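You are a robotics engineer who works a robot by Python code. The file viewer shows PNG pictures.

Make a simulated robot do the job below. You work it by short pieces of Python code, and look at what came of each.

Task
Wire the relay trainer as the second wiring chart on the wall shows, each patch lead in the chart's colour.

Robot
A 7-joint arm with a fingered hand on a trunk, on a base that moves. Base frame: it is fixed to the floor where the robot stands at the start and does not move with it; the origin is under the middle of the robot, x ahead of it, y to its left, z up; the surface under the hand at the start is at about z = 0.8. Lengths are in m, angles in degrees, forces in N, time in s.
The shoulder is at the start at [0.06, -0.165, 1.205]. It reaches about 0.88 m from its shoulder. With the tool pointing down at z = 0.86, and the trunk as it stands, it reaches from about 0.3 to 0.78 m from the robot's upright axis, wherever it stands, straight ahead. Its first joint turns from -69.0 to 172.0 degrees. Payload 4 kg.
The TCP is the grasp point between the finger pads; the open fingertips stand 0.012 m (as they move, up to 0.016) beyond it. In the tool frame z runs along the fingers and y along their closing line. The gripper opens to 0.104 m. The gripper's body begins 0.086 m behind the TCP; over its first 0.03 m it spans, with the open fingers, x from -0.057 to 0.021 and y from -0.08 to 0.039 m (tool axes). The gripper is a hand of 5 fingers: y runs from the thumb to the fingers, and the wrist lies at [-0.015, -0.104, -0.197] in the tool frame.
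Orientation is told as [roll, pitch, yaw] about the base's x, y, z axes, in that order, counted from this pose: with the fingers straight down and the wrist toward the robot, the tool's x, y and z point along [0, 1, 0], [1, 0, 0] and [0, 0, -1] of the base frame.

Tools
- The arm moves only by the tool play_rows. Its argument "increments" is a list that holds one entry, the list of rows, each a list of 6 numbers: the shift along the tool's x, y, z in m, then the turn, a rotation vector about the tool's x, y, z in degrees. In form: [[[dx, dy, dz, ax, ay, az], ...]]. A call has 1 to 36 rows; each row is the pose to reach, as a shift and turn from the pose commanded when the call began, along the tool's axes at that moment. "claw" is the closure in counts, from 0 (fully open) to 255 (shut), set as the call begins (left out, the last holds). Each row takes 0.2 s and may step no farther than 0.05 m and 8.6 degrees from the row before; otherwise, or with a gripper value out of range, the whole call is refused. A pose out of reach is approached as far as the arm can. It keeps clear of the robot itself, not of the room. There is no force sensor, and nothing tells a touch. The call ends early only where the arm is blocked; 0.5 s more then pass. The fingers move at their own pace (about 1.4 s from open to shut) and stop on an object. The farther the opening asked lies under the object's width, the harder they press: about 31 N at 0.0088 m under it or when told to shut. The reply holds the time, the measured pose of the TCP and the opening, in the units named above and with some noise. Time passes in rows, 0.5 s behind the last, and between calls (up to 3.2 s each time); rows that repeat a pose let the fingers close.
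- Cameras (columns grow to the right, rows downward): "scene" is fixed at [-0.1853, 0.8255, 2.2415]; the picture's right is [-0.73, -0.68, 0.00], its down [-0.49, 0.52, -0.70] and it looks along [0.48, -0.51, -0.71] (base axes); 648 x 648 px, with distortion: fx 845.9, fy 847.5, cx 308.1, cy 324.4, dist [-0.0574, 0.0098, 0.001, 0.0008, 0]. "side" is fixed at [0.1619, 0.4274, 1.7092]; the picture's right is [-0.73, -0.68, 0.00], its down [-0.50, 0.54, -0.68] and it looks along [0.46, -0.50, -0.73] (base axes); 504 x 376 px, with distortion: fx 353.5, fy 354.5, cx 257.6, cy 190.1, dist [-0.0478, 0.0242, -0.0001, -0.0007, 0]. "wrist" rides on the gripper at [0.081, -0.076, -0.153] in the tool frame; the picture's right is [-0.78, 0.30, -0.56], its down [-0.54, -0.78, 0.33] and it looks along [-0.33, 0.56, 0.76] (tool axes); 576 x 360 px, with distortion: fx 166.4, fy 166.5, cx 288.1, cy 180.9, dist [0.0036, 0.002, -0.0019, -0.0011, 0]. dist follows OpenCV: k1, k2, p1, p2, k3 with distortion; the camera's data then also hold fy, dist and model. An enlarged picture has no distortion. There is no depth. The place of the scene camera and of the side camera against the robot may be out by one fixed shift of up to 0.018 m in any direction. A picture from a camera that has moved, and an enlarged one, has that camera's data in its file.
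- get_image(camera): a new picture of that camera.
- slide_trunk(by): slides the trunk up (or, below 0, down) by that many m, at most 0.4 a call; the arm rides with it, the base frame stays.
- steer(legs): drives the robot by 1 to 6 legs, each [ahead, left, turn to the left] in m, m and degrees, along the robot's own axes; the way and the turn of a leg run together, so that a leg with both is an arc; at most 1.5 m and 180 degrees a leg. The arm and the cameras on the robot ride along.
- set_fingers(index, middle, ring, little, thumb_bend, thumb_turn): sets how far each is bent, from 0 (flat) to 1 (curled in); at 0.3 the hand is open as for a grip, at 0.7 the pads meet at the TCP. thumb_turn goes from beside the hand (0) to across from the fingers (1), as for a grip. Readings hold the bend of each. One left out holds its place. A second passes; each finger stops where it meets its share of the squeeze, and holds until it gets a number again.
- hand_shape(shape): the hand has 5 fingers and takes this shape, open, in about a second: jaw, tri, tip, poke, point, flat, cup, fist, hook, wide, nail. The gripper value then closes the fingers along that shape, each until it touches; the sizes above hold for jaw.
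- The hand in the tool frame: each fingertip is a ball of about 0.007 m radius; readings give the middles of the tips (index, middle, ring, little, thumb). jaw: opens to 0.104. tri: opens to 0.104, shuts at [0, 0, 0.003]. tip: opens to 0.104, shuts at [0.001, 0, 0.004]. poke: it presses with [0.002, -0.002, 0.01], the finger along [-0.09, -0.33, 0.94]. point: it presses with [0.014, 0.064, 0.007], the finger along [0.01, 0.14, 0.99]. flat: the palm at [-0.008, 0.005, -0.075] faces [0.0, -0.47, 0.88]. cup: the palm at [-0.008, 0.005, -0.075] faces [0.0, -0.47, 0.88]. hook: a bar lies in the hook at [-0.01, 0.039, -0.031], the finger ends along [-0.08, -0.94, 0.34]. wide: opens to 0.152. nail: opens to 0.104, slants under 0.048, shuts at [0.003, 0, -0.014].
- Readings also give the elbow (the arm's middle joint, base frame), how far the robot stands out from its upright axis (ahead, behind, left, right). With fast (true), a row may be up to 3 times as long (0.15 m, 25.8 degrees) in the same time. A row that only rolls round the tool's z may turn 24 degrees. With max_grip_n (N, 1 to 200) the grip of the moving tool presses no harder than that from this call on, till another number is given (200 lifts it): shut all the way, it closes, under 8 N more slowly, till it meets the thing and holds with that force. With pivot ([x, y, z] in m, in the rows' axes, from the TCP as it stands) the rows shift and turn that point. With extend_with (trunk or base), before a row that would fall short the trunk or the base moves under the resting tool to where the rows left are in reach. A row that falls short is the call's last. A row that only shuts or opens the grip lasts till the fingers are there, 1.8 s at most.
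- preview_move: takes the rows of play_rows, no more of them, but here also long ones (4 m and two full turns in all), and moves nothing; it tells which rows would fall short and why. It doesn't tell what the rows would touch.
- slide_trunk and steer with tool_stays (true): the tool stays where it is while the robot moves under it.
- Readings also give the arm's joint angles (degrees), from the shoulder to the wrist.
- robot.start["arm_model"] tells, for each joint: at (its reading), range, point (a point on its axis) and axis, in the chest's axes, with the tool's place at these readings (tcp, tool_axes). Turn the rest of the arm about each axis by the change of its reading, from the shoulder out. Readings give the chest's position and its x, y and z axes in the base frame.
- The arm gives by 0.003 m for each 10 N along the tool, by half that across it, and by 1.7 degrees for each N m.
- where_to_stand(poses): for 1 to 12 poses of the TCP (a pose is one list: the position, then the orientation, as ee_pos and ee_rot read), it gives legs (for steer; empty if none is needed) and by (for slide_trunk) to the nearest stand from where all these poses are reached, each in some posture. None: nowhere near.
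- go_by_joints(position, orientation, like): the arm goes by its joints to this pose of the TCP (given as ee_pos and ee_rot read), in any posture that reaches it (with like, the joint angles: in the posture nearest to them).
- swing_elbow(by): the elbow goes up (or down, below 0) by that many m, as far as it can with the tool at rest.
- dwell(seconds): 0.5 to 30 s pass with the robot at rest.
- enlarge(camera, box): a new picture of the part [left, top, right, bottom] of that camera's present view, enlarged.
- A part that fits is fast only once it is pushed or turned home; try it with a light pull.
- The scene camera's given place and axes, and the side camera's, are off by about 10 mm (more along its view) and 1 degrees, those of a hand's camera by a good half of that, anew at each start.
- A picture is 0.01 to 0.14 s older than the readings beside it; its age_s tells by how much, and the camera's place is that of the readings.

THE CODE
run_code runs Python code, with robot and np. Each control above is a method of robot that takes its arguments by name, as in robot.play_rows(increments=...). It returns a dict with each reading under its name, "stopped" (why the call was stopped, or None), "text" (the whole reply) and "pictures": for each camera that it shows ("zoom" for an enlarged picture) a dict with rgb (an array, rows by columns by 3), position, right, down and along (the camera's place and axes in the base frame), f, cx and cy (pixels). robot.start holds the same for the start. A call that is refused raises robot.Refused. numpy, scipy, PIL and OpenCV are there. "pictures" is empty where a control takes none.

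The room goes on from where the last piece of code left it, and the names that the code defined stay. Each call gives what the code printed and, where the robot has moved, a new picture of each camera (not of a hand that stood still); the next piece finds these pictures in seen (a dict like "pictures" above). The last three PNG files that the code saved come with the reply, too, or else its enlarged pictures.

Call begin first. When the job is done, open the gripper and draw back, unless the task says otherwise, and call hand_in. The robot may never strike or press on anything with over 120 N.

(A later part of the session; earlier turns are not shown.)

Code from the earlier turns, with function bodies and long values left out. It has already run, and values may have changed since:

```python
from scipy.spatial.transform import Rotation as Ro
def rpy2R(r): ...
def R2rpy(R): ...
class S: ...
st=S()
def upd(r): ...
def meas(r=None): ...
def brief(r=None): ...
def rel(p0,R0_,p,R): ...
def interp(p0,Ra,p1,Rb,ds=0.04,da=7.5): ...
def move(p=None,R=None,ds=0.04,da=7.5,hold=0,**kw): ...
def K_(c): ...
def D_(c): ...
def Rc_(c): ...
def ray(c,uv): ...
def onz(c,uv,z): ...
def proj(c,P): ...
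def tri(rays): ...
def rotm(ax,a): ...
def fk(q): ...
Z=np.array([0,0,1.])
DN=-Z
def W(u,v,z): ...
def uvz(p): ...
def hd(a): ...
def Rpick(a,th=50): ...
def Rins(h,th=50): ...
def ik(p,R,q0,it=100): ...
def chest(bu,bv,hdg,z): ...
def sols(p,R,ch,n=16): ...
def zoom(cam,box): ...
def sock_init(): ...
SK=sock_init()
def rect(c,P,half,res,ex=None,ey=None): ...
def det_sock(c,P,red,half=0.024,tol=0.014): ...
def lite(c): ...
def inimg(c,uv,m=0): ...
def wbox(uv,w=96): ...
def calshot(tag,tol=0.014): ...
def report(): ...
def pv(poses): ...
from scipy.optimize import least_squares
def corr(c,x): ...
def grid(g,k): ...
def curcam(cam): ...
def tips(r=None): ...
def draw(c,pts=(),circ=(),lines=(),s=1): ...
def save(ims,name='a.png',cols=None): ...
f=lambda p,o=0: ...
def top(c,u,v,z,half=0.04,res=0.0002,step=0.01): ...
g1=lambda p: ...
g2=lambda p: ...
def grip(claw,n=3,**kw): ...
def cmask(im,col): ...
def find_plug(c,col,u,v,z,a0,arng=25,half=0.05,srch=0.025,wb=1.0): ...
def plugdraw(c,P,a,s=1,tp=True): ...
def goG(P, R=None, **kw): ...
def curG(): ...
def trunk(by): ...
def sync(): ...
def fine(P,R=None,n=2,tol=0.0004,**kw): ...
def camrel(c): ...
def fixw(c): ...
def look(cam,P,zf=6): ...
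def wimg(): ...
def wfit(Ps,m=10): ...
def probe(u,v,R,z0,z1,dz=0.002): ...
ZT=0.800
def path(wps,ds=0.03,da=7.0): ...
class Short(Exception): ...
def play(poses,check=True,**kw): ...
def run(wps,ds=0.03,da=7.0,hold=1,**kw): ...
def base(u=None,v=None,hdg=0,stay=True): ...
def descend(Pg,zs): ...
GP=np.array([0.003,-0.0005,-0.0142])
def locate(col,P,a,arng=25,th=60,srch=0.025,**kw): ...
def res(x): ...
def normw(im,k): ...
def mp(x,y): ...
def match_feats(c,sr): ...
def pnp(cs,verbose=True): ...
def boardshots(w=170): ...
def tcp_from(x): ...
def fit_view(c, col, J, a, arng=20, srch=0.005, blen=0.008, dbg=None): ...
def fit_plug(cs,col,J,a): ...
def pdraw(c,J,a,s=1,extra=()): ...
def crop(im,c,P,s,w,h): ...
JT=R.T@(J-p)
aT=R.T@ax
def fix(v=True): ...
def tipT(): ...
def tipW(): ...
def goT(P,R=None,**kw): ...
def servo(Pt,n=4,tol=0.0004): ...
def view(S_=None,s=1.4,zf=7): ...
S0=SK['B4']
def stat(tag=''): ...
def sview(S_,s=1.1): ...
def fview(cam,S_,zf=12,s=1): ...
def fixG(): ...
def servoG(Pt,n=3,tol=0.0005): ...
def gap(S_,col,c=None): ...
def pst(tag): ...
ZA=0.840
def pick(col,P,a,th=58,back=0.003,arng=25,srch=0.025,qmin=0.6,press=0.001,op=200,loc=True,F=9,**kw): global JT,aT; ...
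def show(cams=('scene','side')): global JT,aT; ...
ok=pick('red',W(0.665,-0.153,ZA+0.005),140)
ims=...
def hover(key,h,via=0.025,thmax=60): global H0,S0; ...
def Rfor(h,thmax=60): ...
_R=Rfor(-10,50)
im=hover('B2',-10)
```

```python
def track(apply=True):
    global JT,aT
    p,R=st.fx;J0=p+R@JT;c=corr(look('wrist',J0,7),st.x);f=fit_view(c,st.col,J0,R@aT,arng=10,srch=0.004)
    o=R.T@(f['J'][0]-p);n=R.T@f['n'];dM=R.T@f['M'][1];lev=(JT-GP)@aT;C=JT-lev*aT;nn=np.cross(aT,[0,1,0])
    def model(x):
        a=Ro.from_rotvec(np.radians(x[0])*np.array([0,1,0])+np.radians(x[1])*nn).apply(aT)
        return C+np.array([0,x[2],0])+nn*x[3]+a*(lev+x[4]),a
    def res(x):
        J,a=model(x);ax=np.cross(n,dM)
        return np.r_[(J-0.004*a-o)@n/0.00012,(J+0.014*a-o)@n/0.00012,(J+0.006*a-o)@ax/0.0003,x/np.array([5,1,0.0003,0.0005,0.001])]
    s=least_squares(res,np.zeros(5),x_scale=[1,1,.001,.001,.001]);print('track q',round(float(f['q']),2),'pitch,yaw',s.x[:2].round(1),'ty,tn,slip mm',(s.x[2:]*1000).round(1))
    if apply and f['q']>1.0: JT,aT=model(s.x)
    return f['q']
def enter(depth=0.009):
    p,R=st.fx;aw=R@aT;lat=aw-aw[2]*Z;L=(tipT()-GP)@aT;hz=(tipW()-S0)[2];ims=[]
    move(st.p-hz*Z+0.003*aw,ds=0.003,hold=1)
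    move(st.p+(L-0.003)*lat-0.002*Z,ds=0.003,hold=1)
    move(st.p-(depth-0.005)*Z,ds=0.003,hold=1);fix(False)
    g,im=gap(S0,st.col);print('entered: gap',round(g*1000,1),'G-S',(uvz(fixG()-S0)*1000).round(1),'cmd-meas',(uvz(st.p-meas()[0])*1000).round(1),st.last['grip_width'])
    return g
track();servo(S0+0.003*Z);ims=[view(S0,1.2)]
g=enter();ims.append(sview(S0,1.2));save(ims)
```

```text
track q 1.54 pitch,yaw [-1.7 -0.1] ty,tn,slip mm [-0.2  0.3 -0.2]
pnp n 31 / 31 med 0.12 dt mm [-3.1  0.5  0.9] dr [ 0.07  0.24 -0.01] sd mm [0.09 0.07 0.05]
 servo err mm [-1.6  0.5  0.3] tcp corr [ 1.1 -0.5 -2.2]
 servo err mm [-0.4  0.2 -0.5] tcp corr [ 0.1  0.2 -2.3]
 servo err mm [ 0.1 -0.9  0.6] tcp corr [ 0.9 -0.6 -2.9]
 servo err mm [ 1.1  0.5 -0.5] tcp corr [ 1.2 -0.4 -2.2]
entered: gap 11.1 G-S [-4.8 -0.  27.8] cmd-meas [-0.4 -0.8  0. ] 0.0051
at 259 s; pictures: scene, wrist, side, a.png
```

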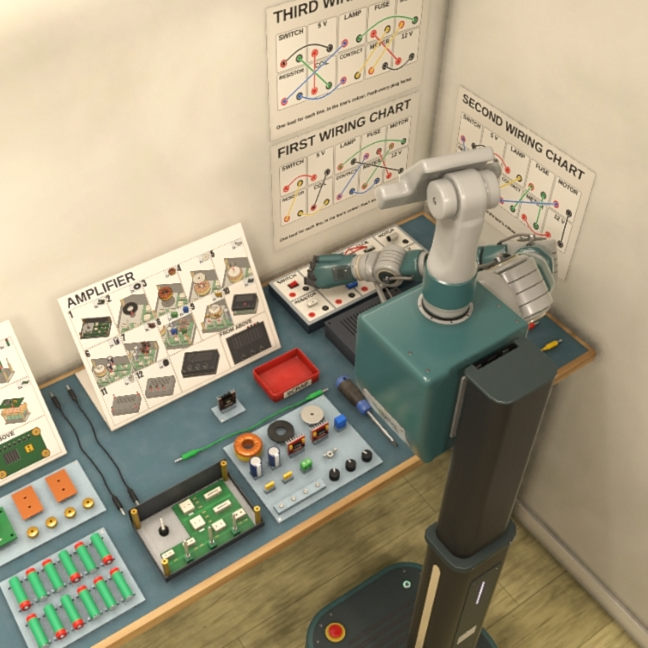

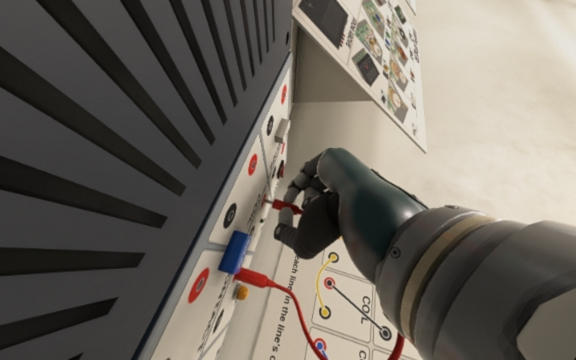

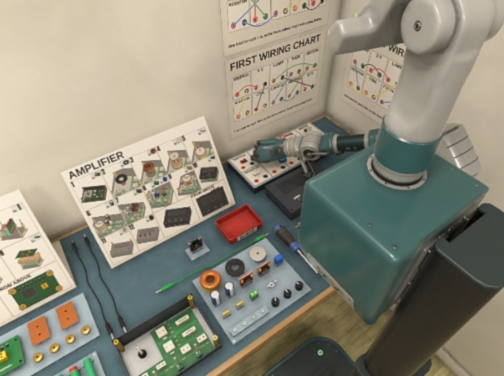

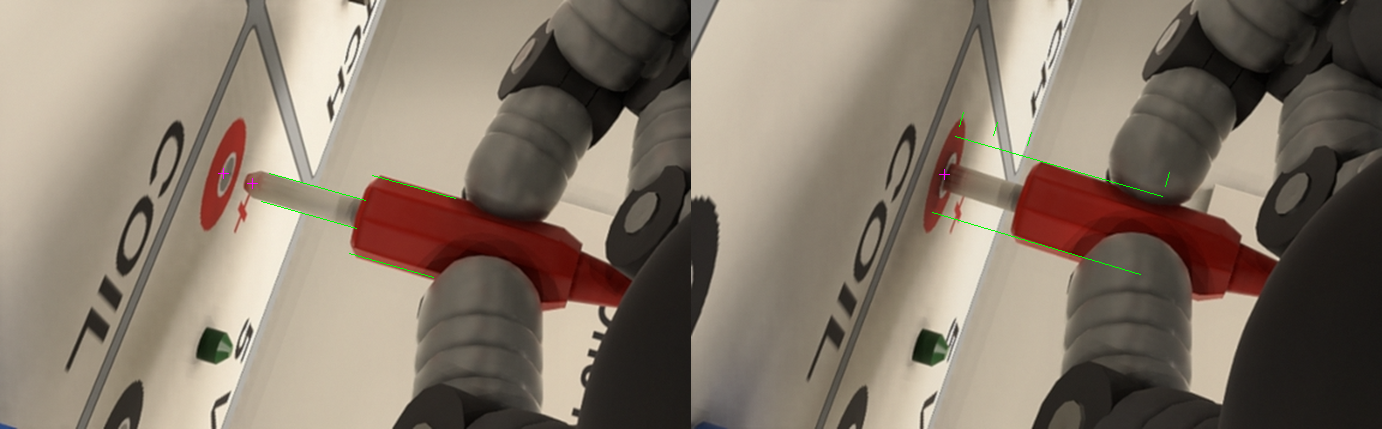

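```python
def pushhome(maxdef=0.0105,F=200,step=0.002,n=14):
    grip(255,2,max_grip_n=F);fix(False);g0=None;home=False
    for i in range(n):
        g,im=gap(S0,st.col);d=uvz(st.p-meas()[0]);gs=uvz(fixG()-S0)
        print('  gap',round(g*1000,1),'G-S',(gs*1000).round(1),'cmd-meas',(d*1000).round(1),st.last['grip_width'])
        if g<0.0012: home=True;break
        if d[2]<-maxdef or gs[2]<0.0125 or st.last['grip_width']<0.0005: break
        move(st.p-(0.003 if g>0.008 else step)*Z,hold=1);fix(False)
    d=uvz(st.p-meas()[0])
    if home and d[2]>-0.004:
        move(st.p-(0.004+d[2])*Z,hold=1);d=uvz(st.p-meas()[0])
    move(st.p-(d[2]+0.0005)*Z,hold=1);fix(False)
    return home
home=pushhome();print(home);save([sview(S0,1.4)])
```

```text
gap 11.1 G-S [-5.2  0.2 27.5] cmd-meas [-0.1 -0.9  0.4] 0.0023
  gap 9.3 G-S [-5.   0.1 25.4] cmd-meas [ 0.2 -0.6 -1. ] 0.0019
  gap 6.9 G-S [-4.9 -0.1 22.7] cmd-meas [-0.8 -0.2 -2.7] 0.0019
  gap 6.1 G-S [-5.1  0.1 22. ] cmd-meas [-0.4  1.1 -2.5] 0.0019
  gap 5.3 G-S [-5.   0.1 21.1] cmd-meas [-1.3 -0.4 -3.6] 0.0019
  gap 4.9 G-S [-5.   0.2 20.5] cmd-meas [-1.2 -0.5 -5.1] 0.0019
  gap 4.3 G-S [-4.8 -0.  19.5] cmd-meas [-0.3  0.8 -6.6] 0.0019
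  gap 4.2 G-S [-4.6 -0.  19.3] cmd-meas [-0.5  0.8 -8.1] 0.002
  gap -0.9 G-S [-4.7 -0.1 14.9] cmd-meas [-1.2  1.2 -5.3] 0.0017
True
at 265 s; pictures: scene, wrist, side, a.png
```

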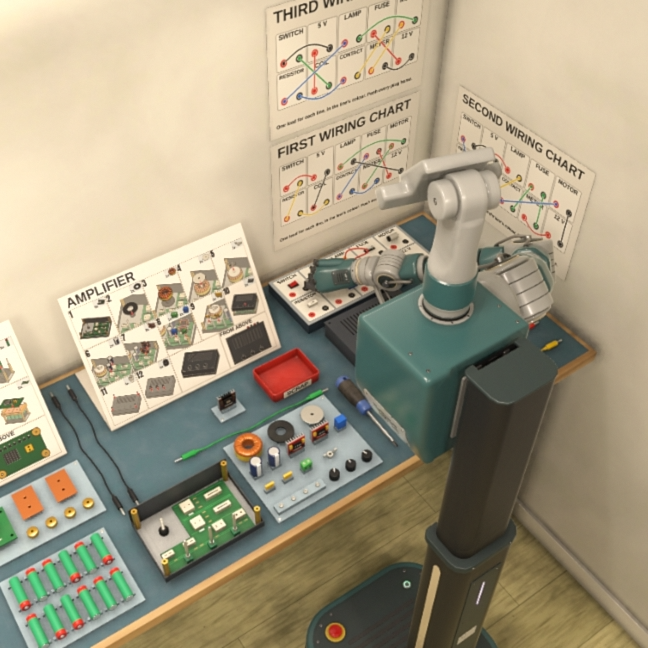

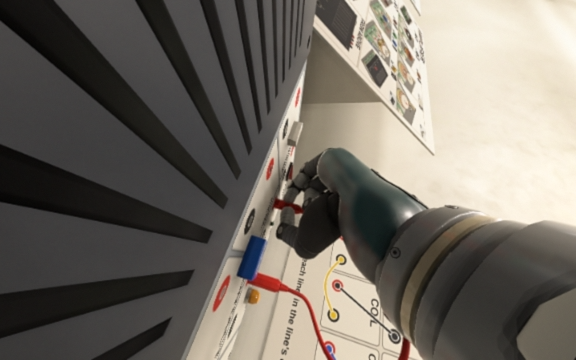

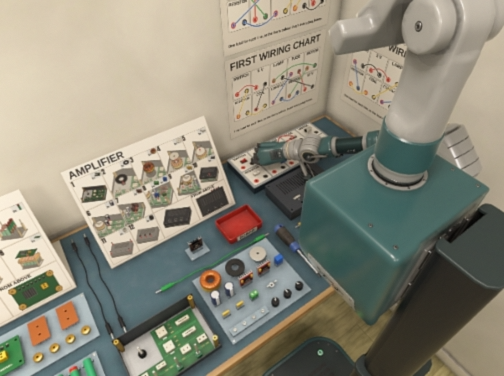

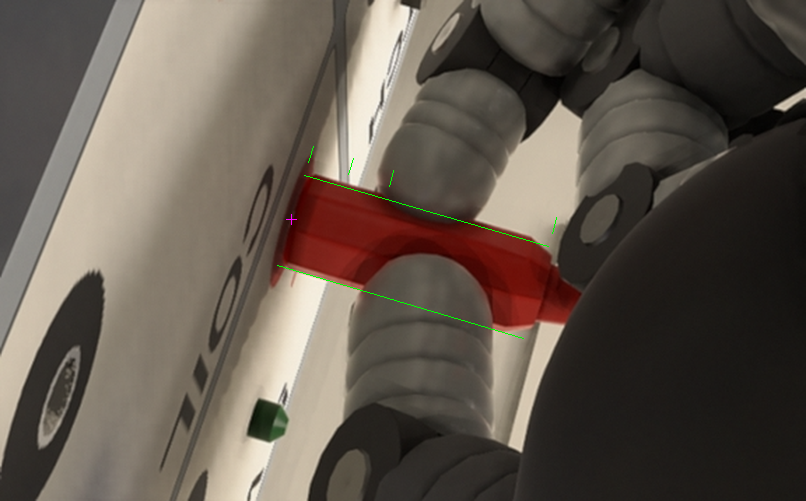

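```python
def release(side=0.02,op=205):
    grip(op,4);g=curG();h=H0
    run([(g+0.003*Z,None),(g-0.022*hd(h)+0.010*Z,None),(g-0.045*hd(h)+side*hd(h+90)+0.025*Z,None),(g-0.08*hd(h)+side*hd(h+90)+0.06*Z,Rins(h,45))],ds=0.012)
release()
run([(W(0.66,-0.12,0.96),Rpick(130,75))],da=7);report()
save([draw(look('scene',W(0.83,-0.15,0.87),5)),draw(look('side',W(0.83,-0.15,0.87),4),s=1.4)])
```

```text
uvz [ 0.6613 -0.1179  0.9439] cam [ 0.5776 -0.1373  1.1123] wrist [ 0.623  -0.2351  1.1301] elbow [ 0.3427 -0.39    1.1632] q [27.3, 69.2, -40.8, 110.2, -90.3, 51.0, 169.3] w 0.0206
at 272 s; pictures: scene, wrist, side, a.png
```

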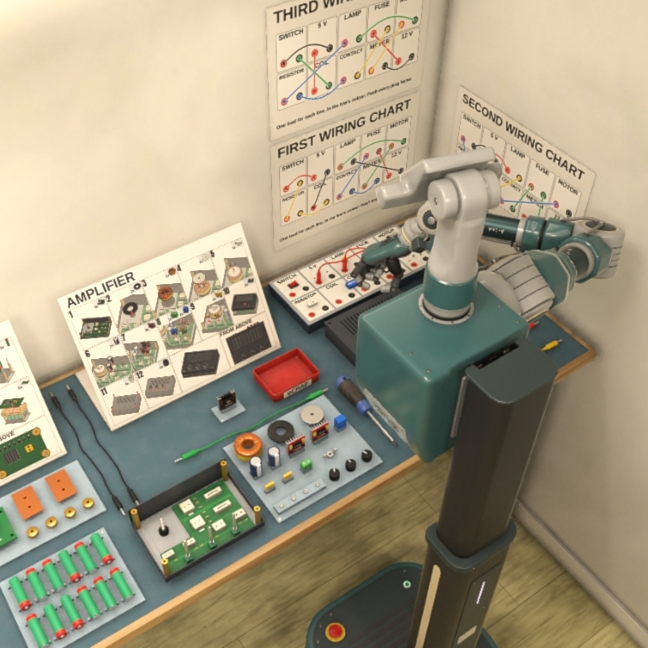

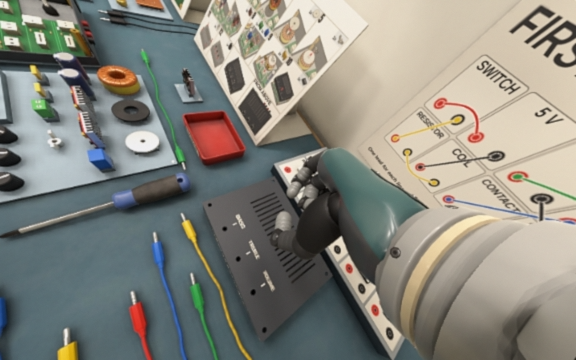

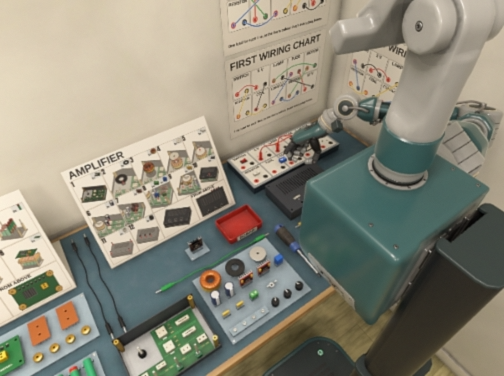

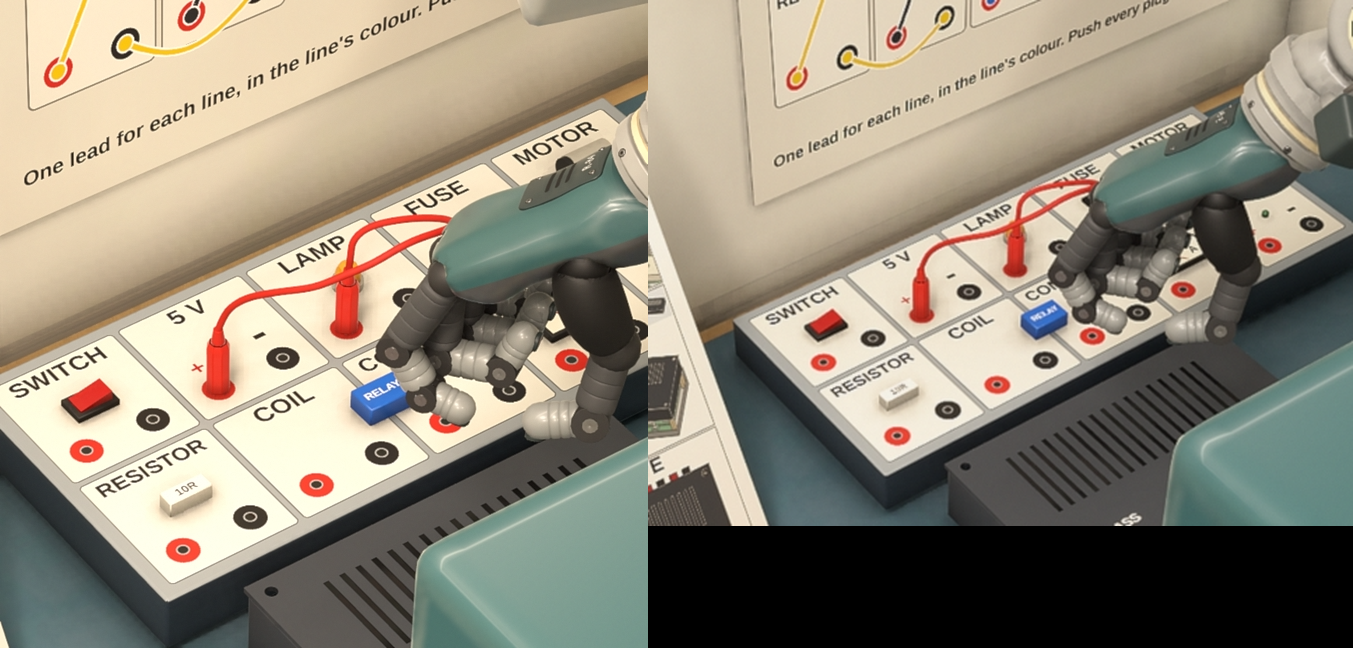

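```python
run([(W(0.74,-0.26,0.97),Rins(-60,25))],da=7);report()
c=wfit([W(0.75,-0.08,0.83),W(0.93,-0.08,0.83),W(0.75,-0.33,0.83),W(0.93,-0.33,0.83)]);s=look('scene',W(0.83,-0.2,0.87),5)
save([draw(c,s=1.5),draw(s)])
```

```text
uvz [ 0.7456 -0.2671  0.9595] cam [ 0.6103 -0.1862  1.0638] wrist [ 0.62   -0.2598  1.144 ] elbow [ 0.3222 -0.3753  1.1237] q [13.1, 63.3, -18.4, 109.6, -136.4, 55.8, 172.5] w 0.0206
at 273 s; pictures: scene, wrist, side, a.png
```

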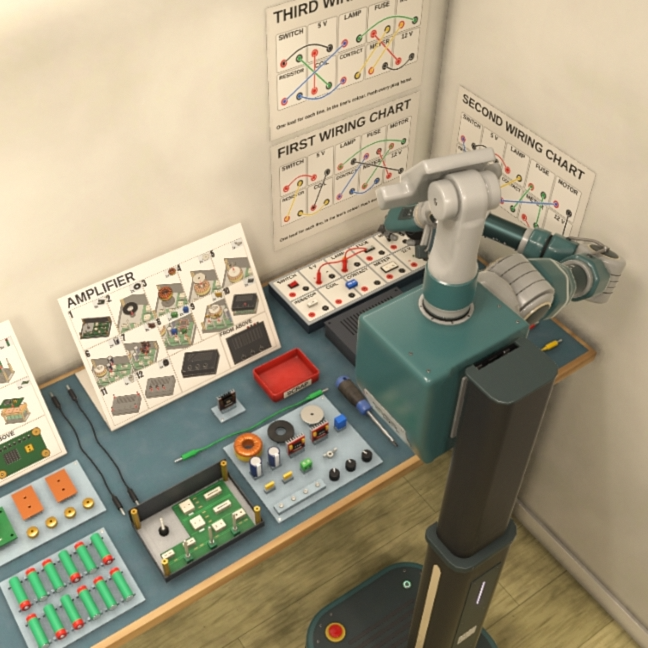

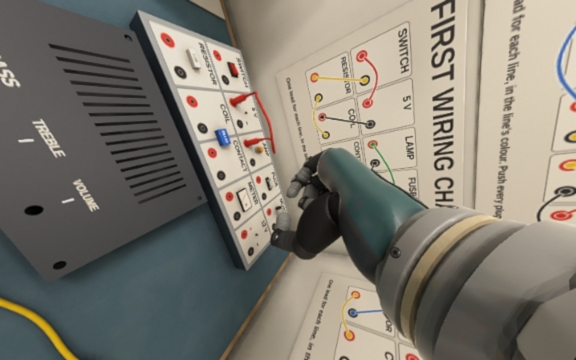

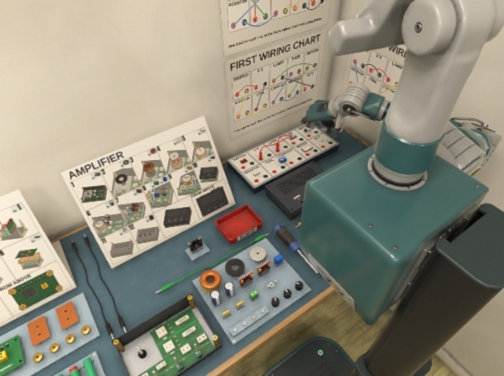

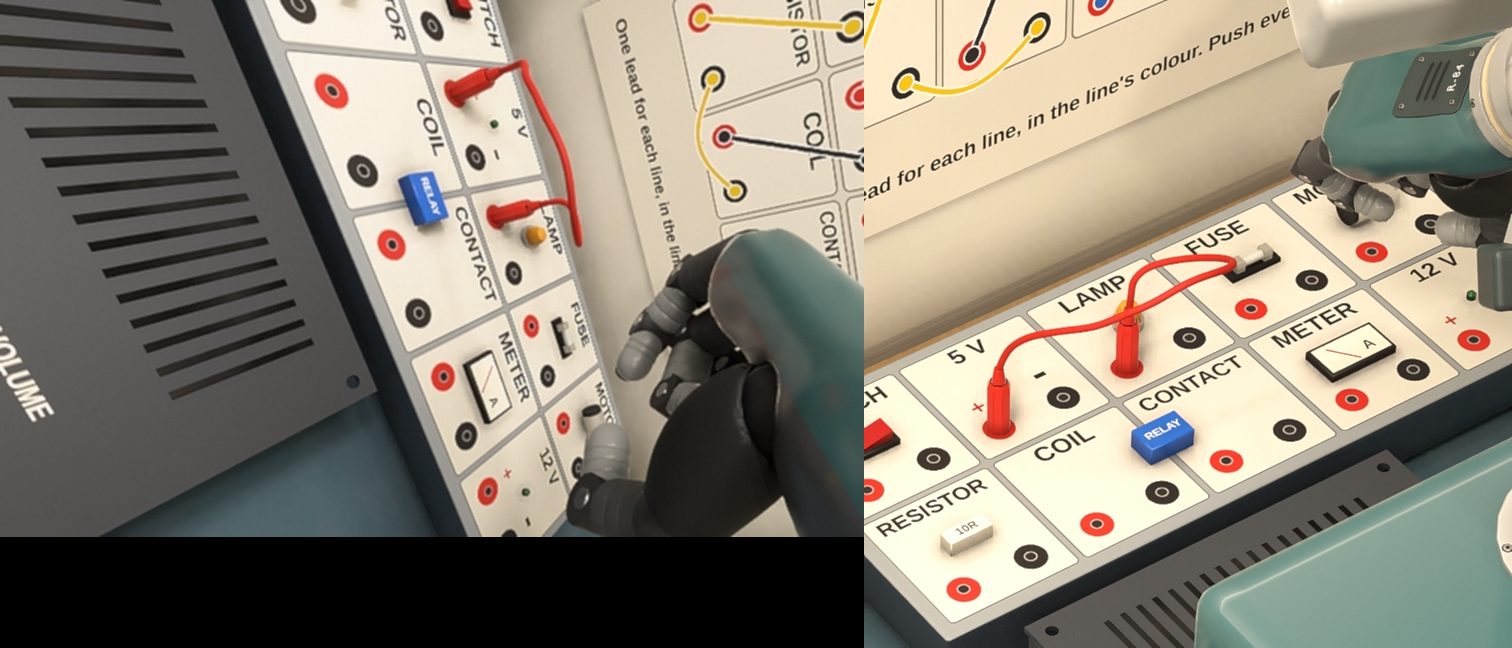

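```python
s=look('scene',W(0.7,0.55,0.81),3.2);s2=look('scene',W(0.6,0.22,0.81),3.5)
save([draw(s),top(s,0.72,0.55,0.805,(0.16,0.25),0.0007,0.04),top(s2,0.62,0.22,0.805,(0.22,0.15),0.0007,0.04)])
```

```text
at 273 s; pictures: a.png
```

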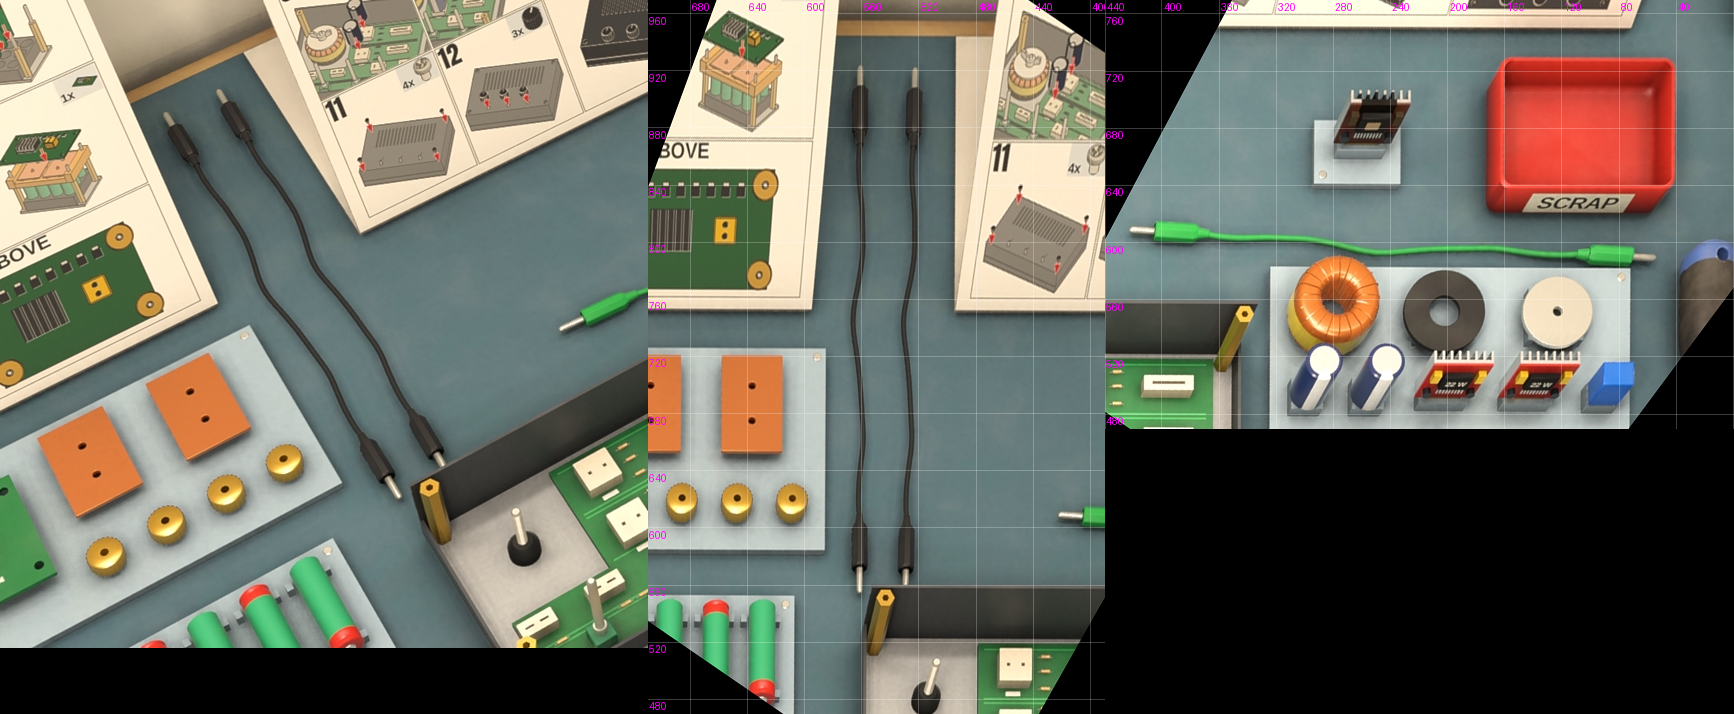

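```python
run([(W(0.66,-0.15,1.08),Rins(-70,10))])
base(0.10,0.12,stay=False);report()
def flip(q):
    q=np.array(q,float);q[4]+=180*(-1 if q[4]>0 else 1);q[5]*=-1;q[6]+=180*(-1 if q[6]>0 else 1);return q
def joints(P,R,like):
    r=upd(robot.go_by_joints(position=[float(v) for v in P-R@GP],orientation=[float(v) for v in R2rpy(R)],like=[float(v) for v in like]));sync()
    if r['stopped']: print(r['stopped'])
    report();return r
q=st.last['joint angles'];q2=flip(q);print(q2)
C=np.array(st.last['chest axes']).T;cp=np.array(st.last['chest position'])
print(np.array([uvz(C@fk(q+(q2-q)*t)[0]+cp) for t in np.linspace(0,1,7)]))
```

```text
base [0.1011 0.1176] -0.2 None chest z 1.275
uvz [ 0.5497 -0.1241  1.0677] cam [ 0.4415 -0.0505  1.2041] wrist [ 0.4453 -0.1416  1.2643] elbow [ 0.2816 -0.1971  0.997 ] q [19.8, 26.2, 8.0, 133.1, -145.2, 112.3, 172.7] w 0.0206
[  19.8   26.2    8.   133.1   34.8 -112.3   -7.3]
[[ 0.5494 -0.1209  1.0686]
 [ 0.5968 -0.0012  1.176 ]
 [ 0.5728  0.0291  1.3397]
 [ 0.5741 -0.0757  1.4364]
 [ 0.6354 -0.1854  1.3712]
 [ 0.6541 -0.1801  1.2006]
 [ 0.5495 -0.1208  1.0687]]
at 277 s; pictures: scene, wrist, side
```

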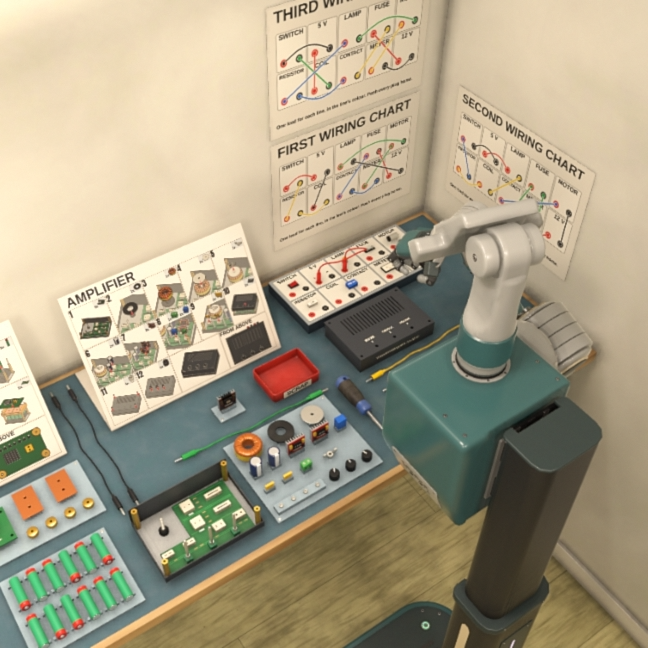

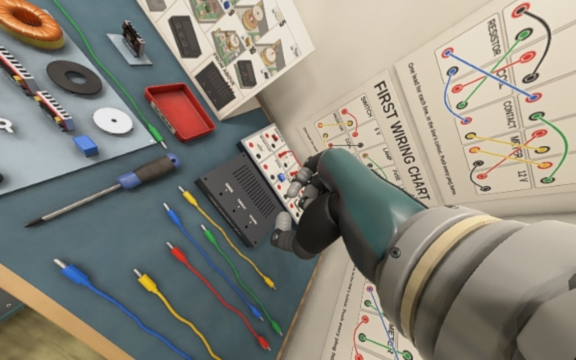

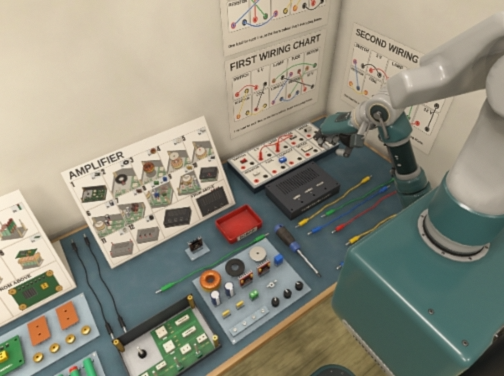

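```python
def qpose(q):
    C=np.array(st.last['chest axes']).T;cp=np.array(st.last['chest position']);p,R,_,_=fk(q);return C@p+cp,C@R
def goq(q):
    p,R=qpose(q);return joints(p+R@GP,R,q)
def qpath(q2):
    q=np.array(st.last['joint angles']);return np.array([uvz(qpose(q+(np.array(q2)-q)*t)[0]) for t in np.linspace(0,1,5)])
qa=[20,70,-35,120,-100,45,165];qb=[20,75,-45,115,-60,5,125];qc=[20,75,-45,115,30,-30,60]
for q_ in [qa,qb,qc]: print(uvz(qpose(q_)[0]))
print(qpath(qa))
for q_ in [qa,qb,qc]: goq(q_)
```

```text
[ 0.54   -0.0564  0.9606]
[ 0.606  -0.0617  0.9915]
[ 0.6091 -0.1418  0.9336]
[[ 0.5494 -0.1209  1.0686]
 [ 0.5748 -0.0839  1.0588]
 [ 0.5745 -0.0524  1.0302]
 [ 0.5585 -0.0409  0.9942]
 [ 0.54   -0.0564  0.9606]]
uvz [ 0.5394 -0.054   0.9604] cam [ 0.4223 -0.0786  1.1067] wrist [ 0.476  -0.1669  1.1423] elbow [ 0.2193 -0.3568  1.1611] q [19.3, 68.7, -33.8, 120.6, -102.1, 46.6, 166.6] w 0.0206
uvz [ 0.6045 -0.0617  0.9926] cam [ 0.4378 -0.0975  1.0742] wrist [ 0.4634 -0.2019  1.094 ] elbow [ 0.2083 -0.3706  1.1894] q [23.1, 75.7, -48.5, 115.9, -64.3, 3.7, 130.0] w 0.0206
uvz [ 0.6094 -0.1421  0.9325] cam [ 0.4932 -0.0976  1.0749] wrist [ 0.4657 -0.2019  1.0926] elbow [ 0.2038 -0.3701  1.1827] q [18.7, 74.1, -43.5, 115.4, 29.4, -31.1, 59.5] w 0.0206
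at 285 s; pictures: scene, wrist, side
```

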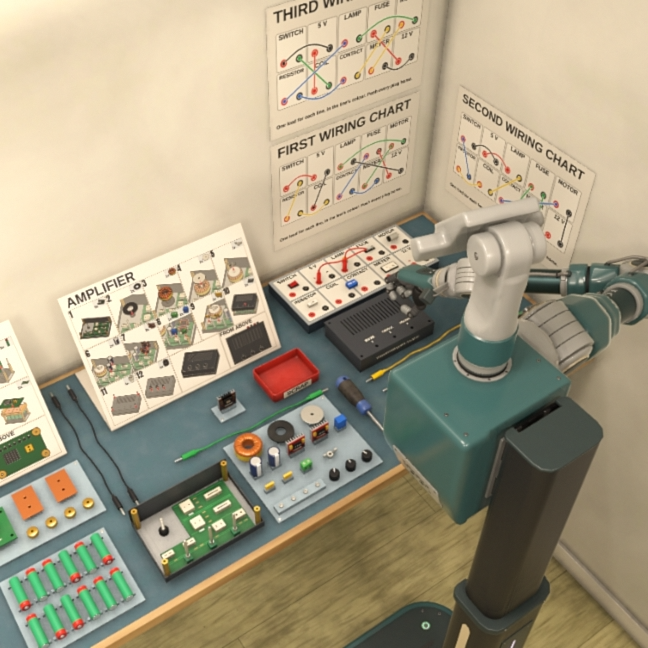

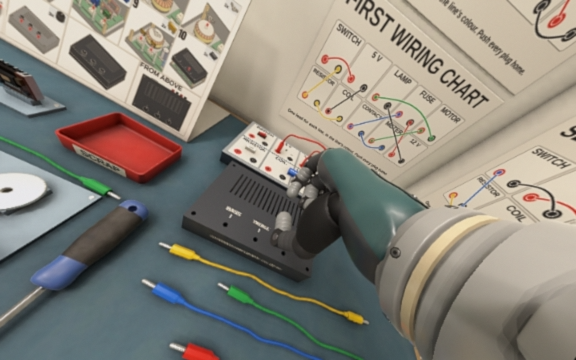

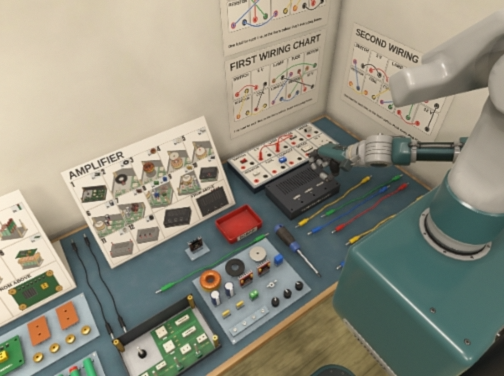

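```python
run([(W(0.54,-0.08,0.98),Rpick(110,80))]);report()
base(0.10,0.60,stay=False);base(0.17,0.60,stay=False);report()
upd(robot.hand_shape(shape='tip'));grip(212);GPN=GP.copy();GPT=np.array([0.0005,-0.0005,0.0037]);GP=GPT
run([(W(0.63,0.53,0.92),Rpick(170,85)),(W(0.635,0.529,0.86),Rpick(180,85))]);report()
c=look('wrist',W(0.59,0.54,0.805),4)
PA,aA,q=find_plug(c,'black',0.587,0.529,ZT+0.005,180,12,srch=0.012);print(uvz(PA),aA,q)
PB,aB,q=find_plug(c,'black',0.587,0.561,ZT+0.005,180,12,srch=0.012);print(uvz(PB),aB,q)
save([plugdraw(c,PA,aA,1.4),top(c,0.59,0.54,0.805,0.06,0.00025)])
```

```text
uvz [ 0.5386 -0.081   0.9673] cam [ 0.4492 -0.0577  1.1323] wrist [ 0.4573 -0.1635  1.1582] elbow [ 0.2205 -0.3722  1.2013] q [31.8, 76.2, -49.4, 125.1, 60.3, -46.2, 33.4] w 0.0206
base [0.0989 0.6042] 0.0 None chest z 1.2765
base [0.169  0.6009] 0.0 None chest z 1.2766
uvz [0.6119 0.4011 0.9664] cam [0.5219 0.4238 1.1312] wrist [0.5309 0.318  1.1572] elbow [0.2923 0.1114 1.2045] q [31.8, 76.2, -49.3, 125.1, 60.2, -46.1, 33.4] w 0.0206
uvz [0.6372 0.5299 0.864 ] cam [0.5695 0.4535 1.0232] wrist [0.6689 0.4246 1.0583] elbow [0.4214 0.2214 1.0901] q [43.6, 41.8, -60.9, 92.5, 89.3, -65.6, -53.2] w 0.0156
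[0.5874 0.5204 0.805 ] 170.0 0.49808478
[0.5884 0.5531 0.805 ] 171.5 0.54784846
at 298 s; pictures: scene, wrist, side, a.png
```

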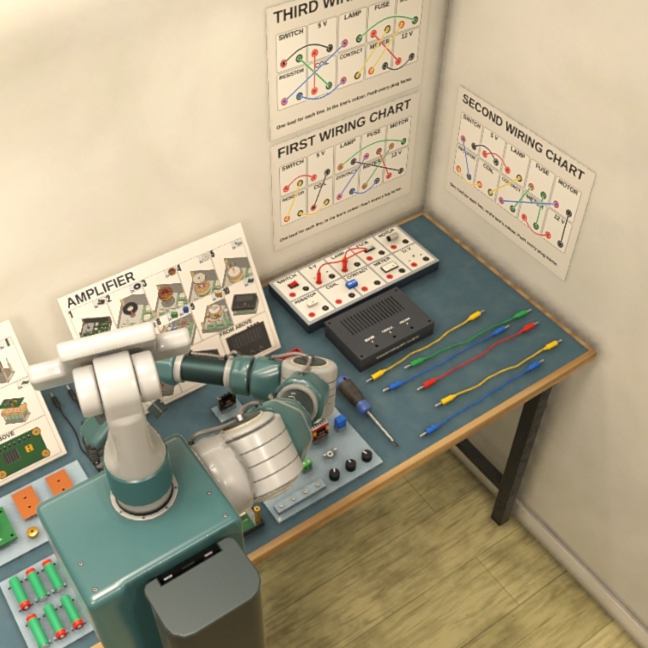

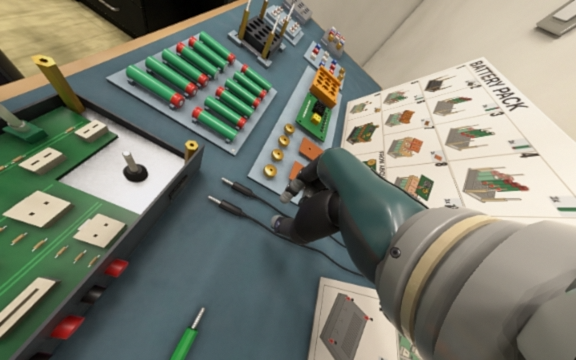

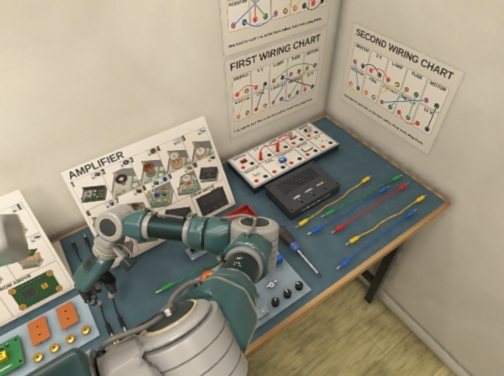

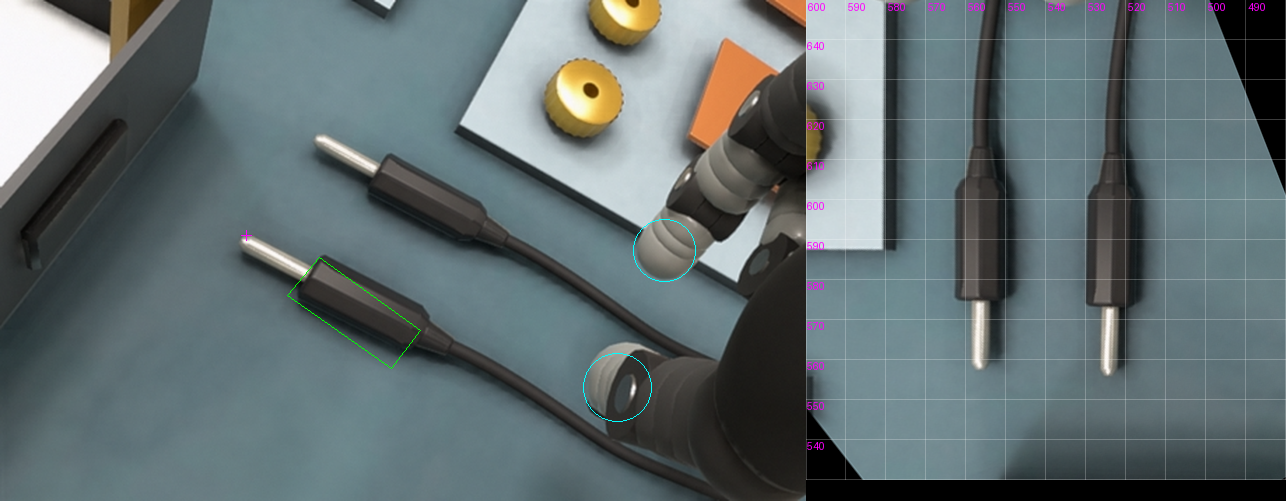

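```python
_cm=cmask
def cmask(im,col):
    if col!='black': return _cm(im,col)
    f=im.astype(np.float32)+1;r,g,b=f[...,0],f[...,1],f[...,2];mx=f.max(2);sg=lambda x:1/(1+np.exp(-np.clip(x,-30,30)))
    return sg((r/b-0.95)*30)*sg((BK-mx)/6)*sg((1.5-r/g)*15)
BK=105
PA,aA,q=find_plug(c,'black',0.587,0.526,ZT+0.005,180,12,srch=0.012);print(uvz(PA),aA,q)
def slide(P,a,P2,a2,th=88,F=3):
    Rp=Rpick(a,th);run([(P+0.025*Z,Rp)]);fine(P+0.014*Z,Rp,n=1);im=draw(look('wrist',P,5))
    move(st.p+(P+0.0045*Z-curG()),ds=0.004,hold=1)
    r=grip(232,4,max_grip_n=F);print(r['grip_width'],uvz(curG()))
    run([(curG()+(P2-P),Rpick(a2,th))],ds=0.005,da=3)
    grip(210,3,max_grip_n=200);move(st.p+0.03*Z,ds=0.01,hold=1)
    return im
im=slide(PA,aA,W(0.605,0.475,ZT+0.005),160)
run([(W(0.645,0.47,0.86),None)]);c=look('wrist',W(0.6,0.49,0.805),3.5)
PA,aA,q=find_plug(c,'black',0.605,0.475,ZT+0.005,160,40,srch=0.025);print(uvz(PA),aA,q)
save([im,plugdraw(c,PA,aA,1.2),top(c,0.6,0.5,0.805,0.08,0.0004)])
```

```text
[0.5881 0.5241 0.805 ] 179.0 0.9790138
0.0117 [0.5882 0.5206 0.8091]
[0.5979 0.4726 0.805 ] 184.5 0.97861505
at 309 s; pictures: scene, wrist, side, a.png
```

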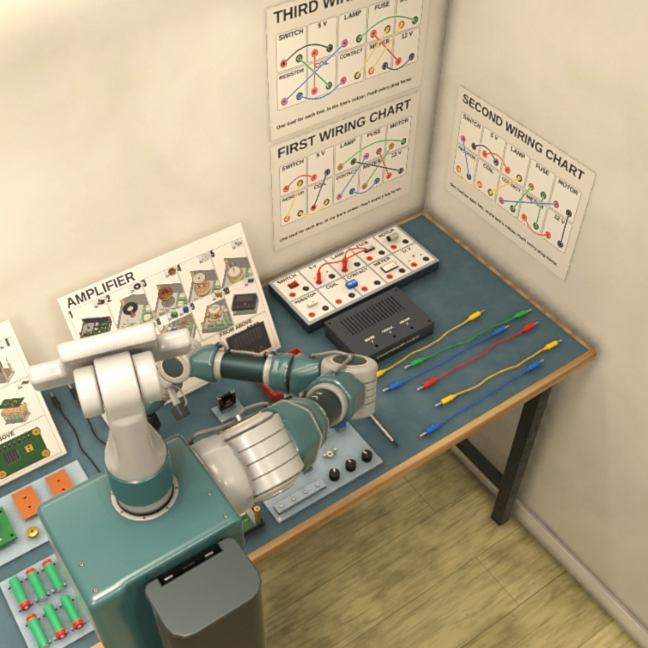

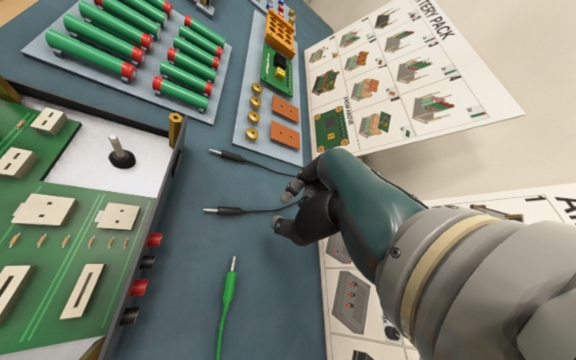

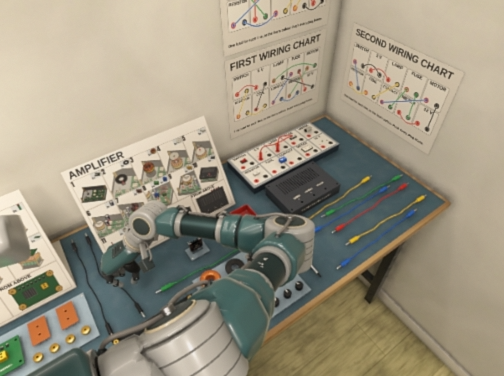

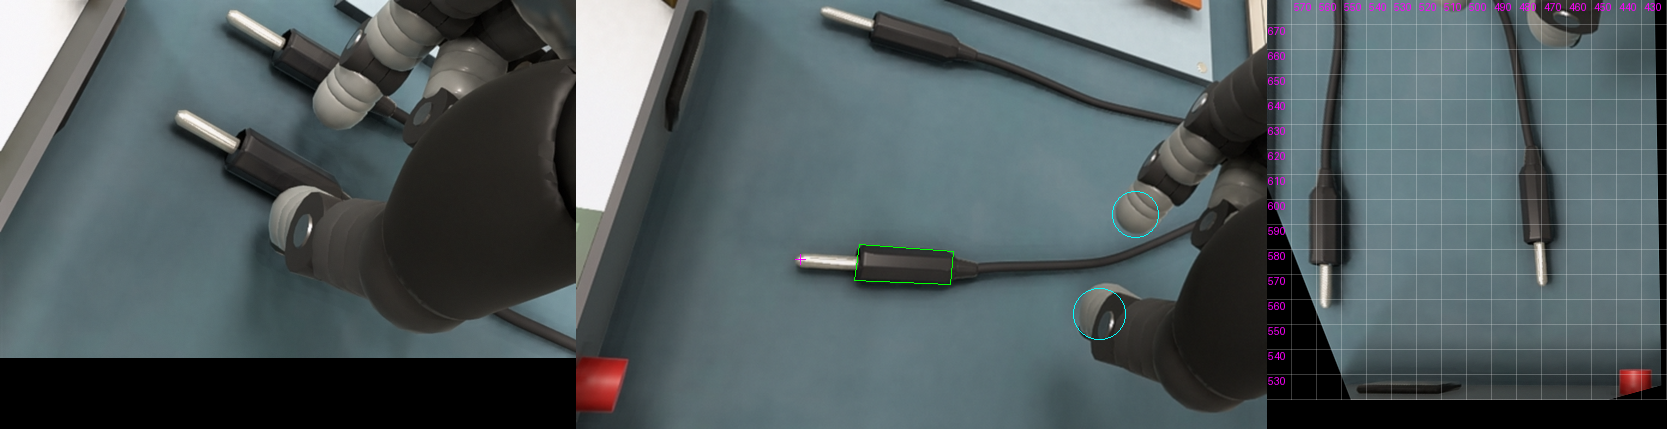

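```python
GP=GPN;move(st.p+0.02*Z)
ok=pick('black',PA,aA,th=58,back=0.004,op=203);report();print(ok)
save(st.ims)
```

```text
plug [0.5958 0.4735 0.805 ] 185.0 0.81
relook [-0.0001 -0.0006  0.    ] 185.0 0.8
down: tips over axis [1.7899 3.7083]
widths 0.0075 0.0067 0.0066
uvz [0.5945 0.4738 0.8087] cam [0.6146 0.3993 0.9813] wrist [0.7214 0.3809 0.9672] elbow [0.4413 0.2592 1.0762] q [44.6, 33.9, -64.0, 64.4, 103.2, -87.7, -65.4] w 0.0066
True
at 321 s; pictures: scene, wrist, side, a.png
```

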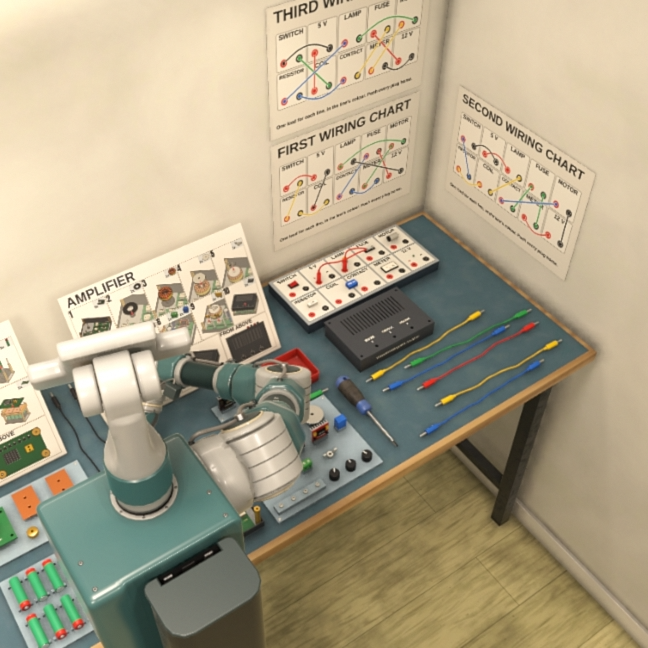

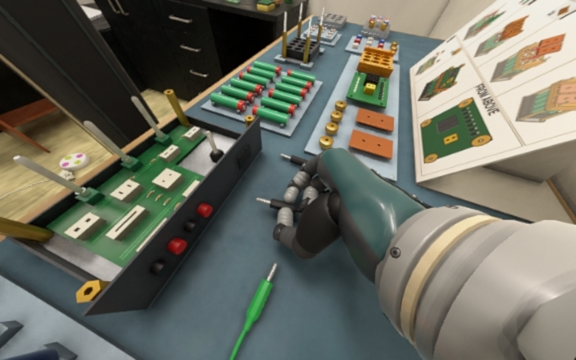

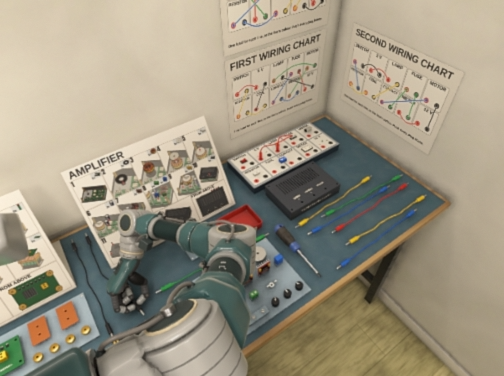

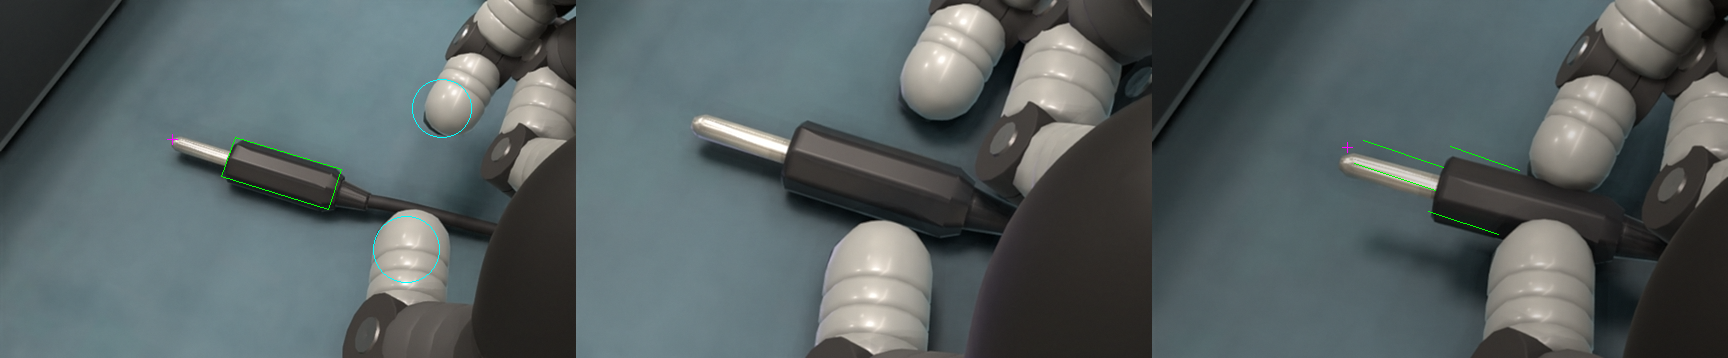

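```python
run([(W(0.60,0.50,0.87),None),(W(0.61,0.52,0.98),Rpick(170,60)),(W(0.62,0.525,1.12),Rpick(150,58)),(W(0.60,0.50,1.22),Rpick(140,58))],ds=0.02,hold=4);report()
ims=[draw(look('side',W(0.63,0.47,1.02),1.6),s=1.2)]
base(0.17,0.10,stay=False);report()
def hang(T2,a2,z=1.18):
    run([(W(*T2,z)+0.045*hd(a2),Rpick(a2,58))],ds=0.015,hold=10)
    return draw(look('scene',W(*T2,0.98),3))
ims.append(hang((0.635,-0.12),140));report();save(ims)
```

```text
uvz [0.6015 0.503  1.2056] cam [0.5638 0.436  1.3783] wrist [0.6267 0.3478 1.3641] elbow [0.4206 0.157  1.2152] q [67.7, 57.3, -45.1, 110.1, 114.7, -79.0, 12.5] w 0.0053
base [0.1758 0.103 ] 0.1 None chest z 1.2766
uvz [0.6037 0.0025 1.2038] cam [ 0.566  -0.0646  1.3765] wrist [ 0.6289 -0.1528  1.3623] elbow [ 0.417  -0.3445  1.2139] q [67.7, 57.2, -45.2, 110.1, 114.6, -79.0, 12.6] w 0.0053
uvz [ 0.5955 -0.0883  1.1685] cam [ 0.5562 -0.1546  1.3412] wrist [ 0.6183 -0.2435  1.3274] elbow [ 0.3502 -0.3832  1.2197] q [57.3, 69.7, -40.6, 107.2, 121.2, -79.9, -3.5] w 0.0053
at 335 s; pictures: scene, wrist, side, a.png
```

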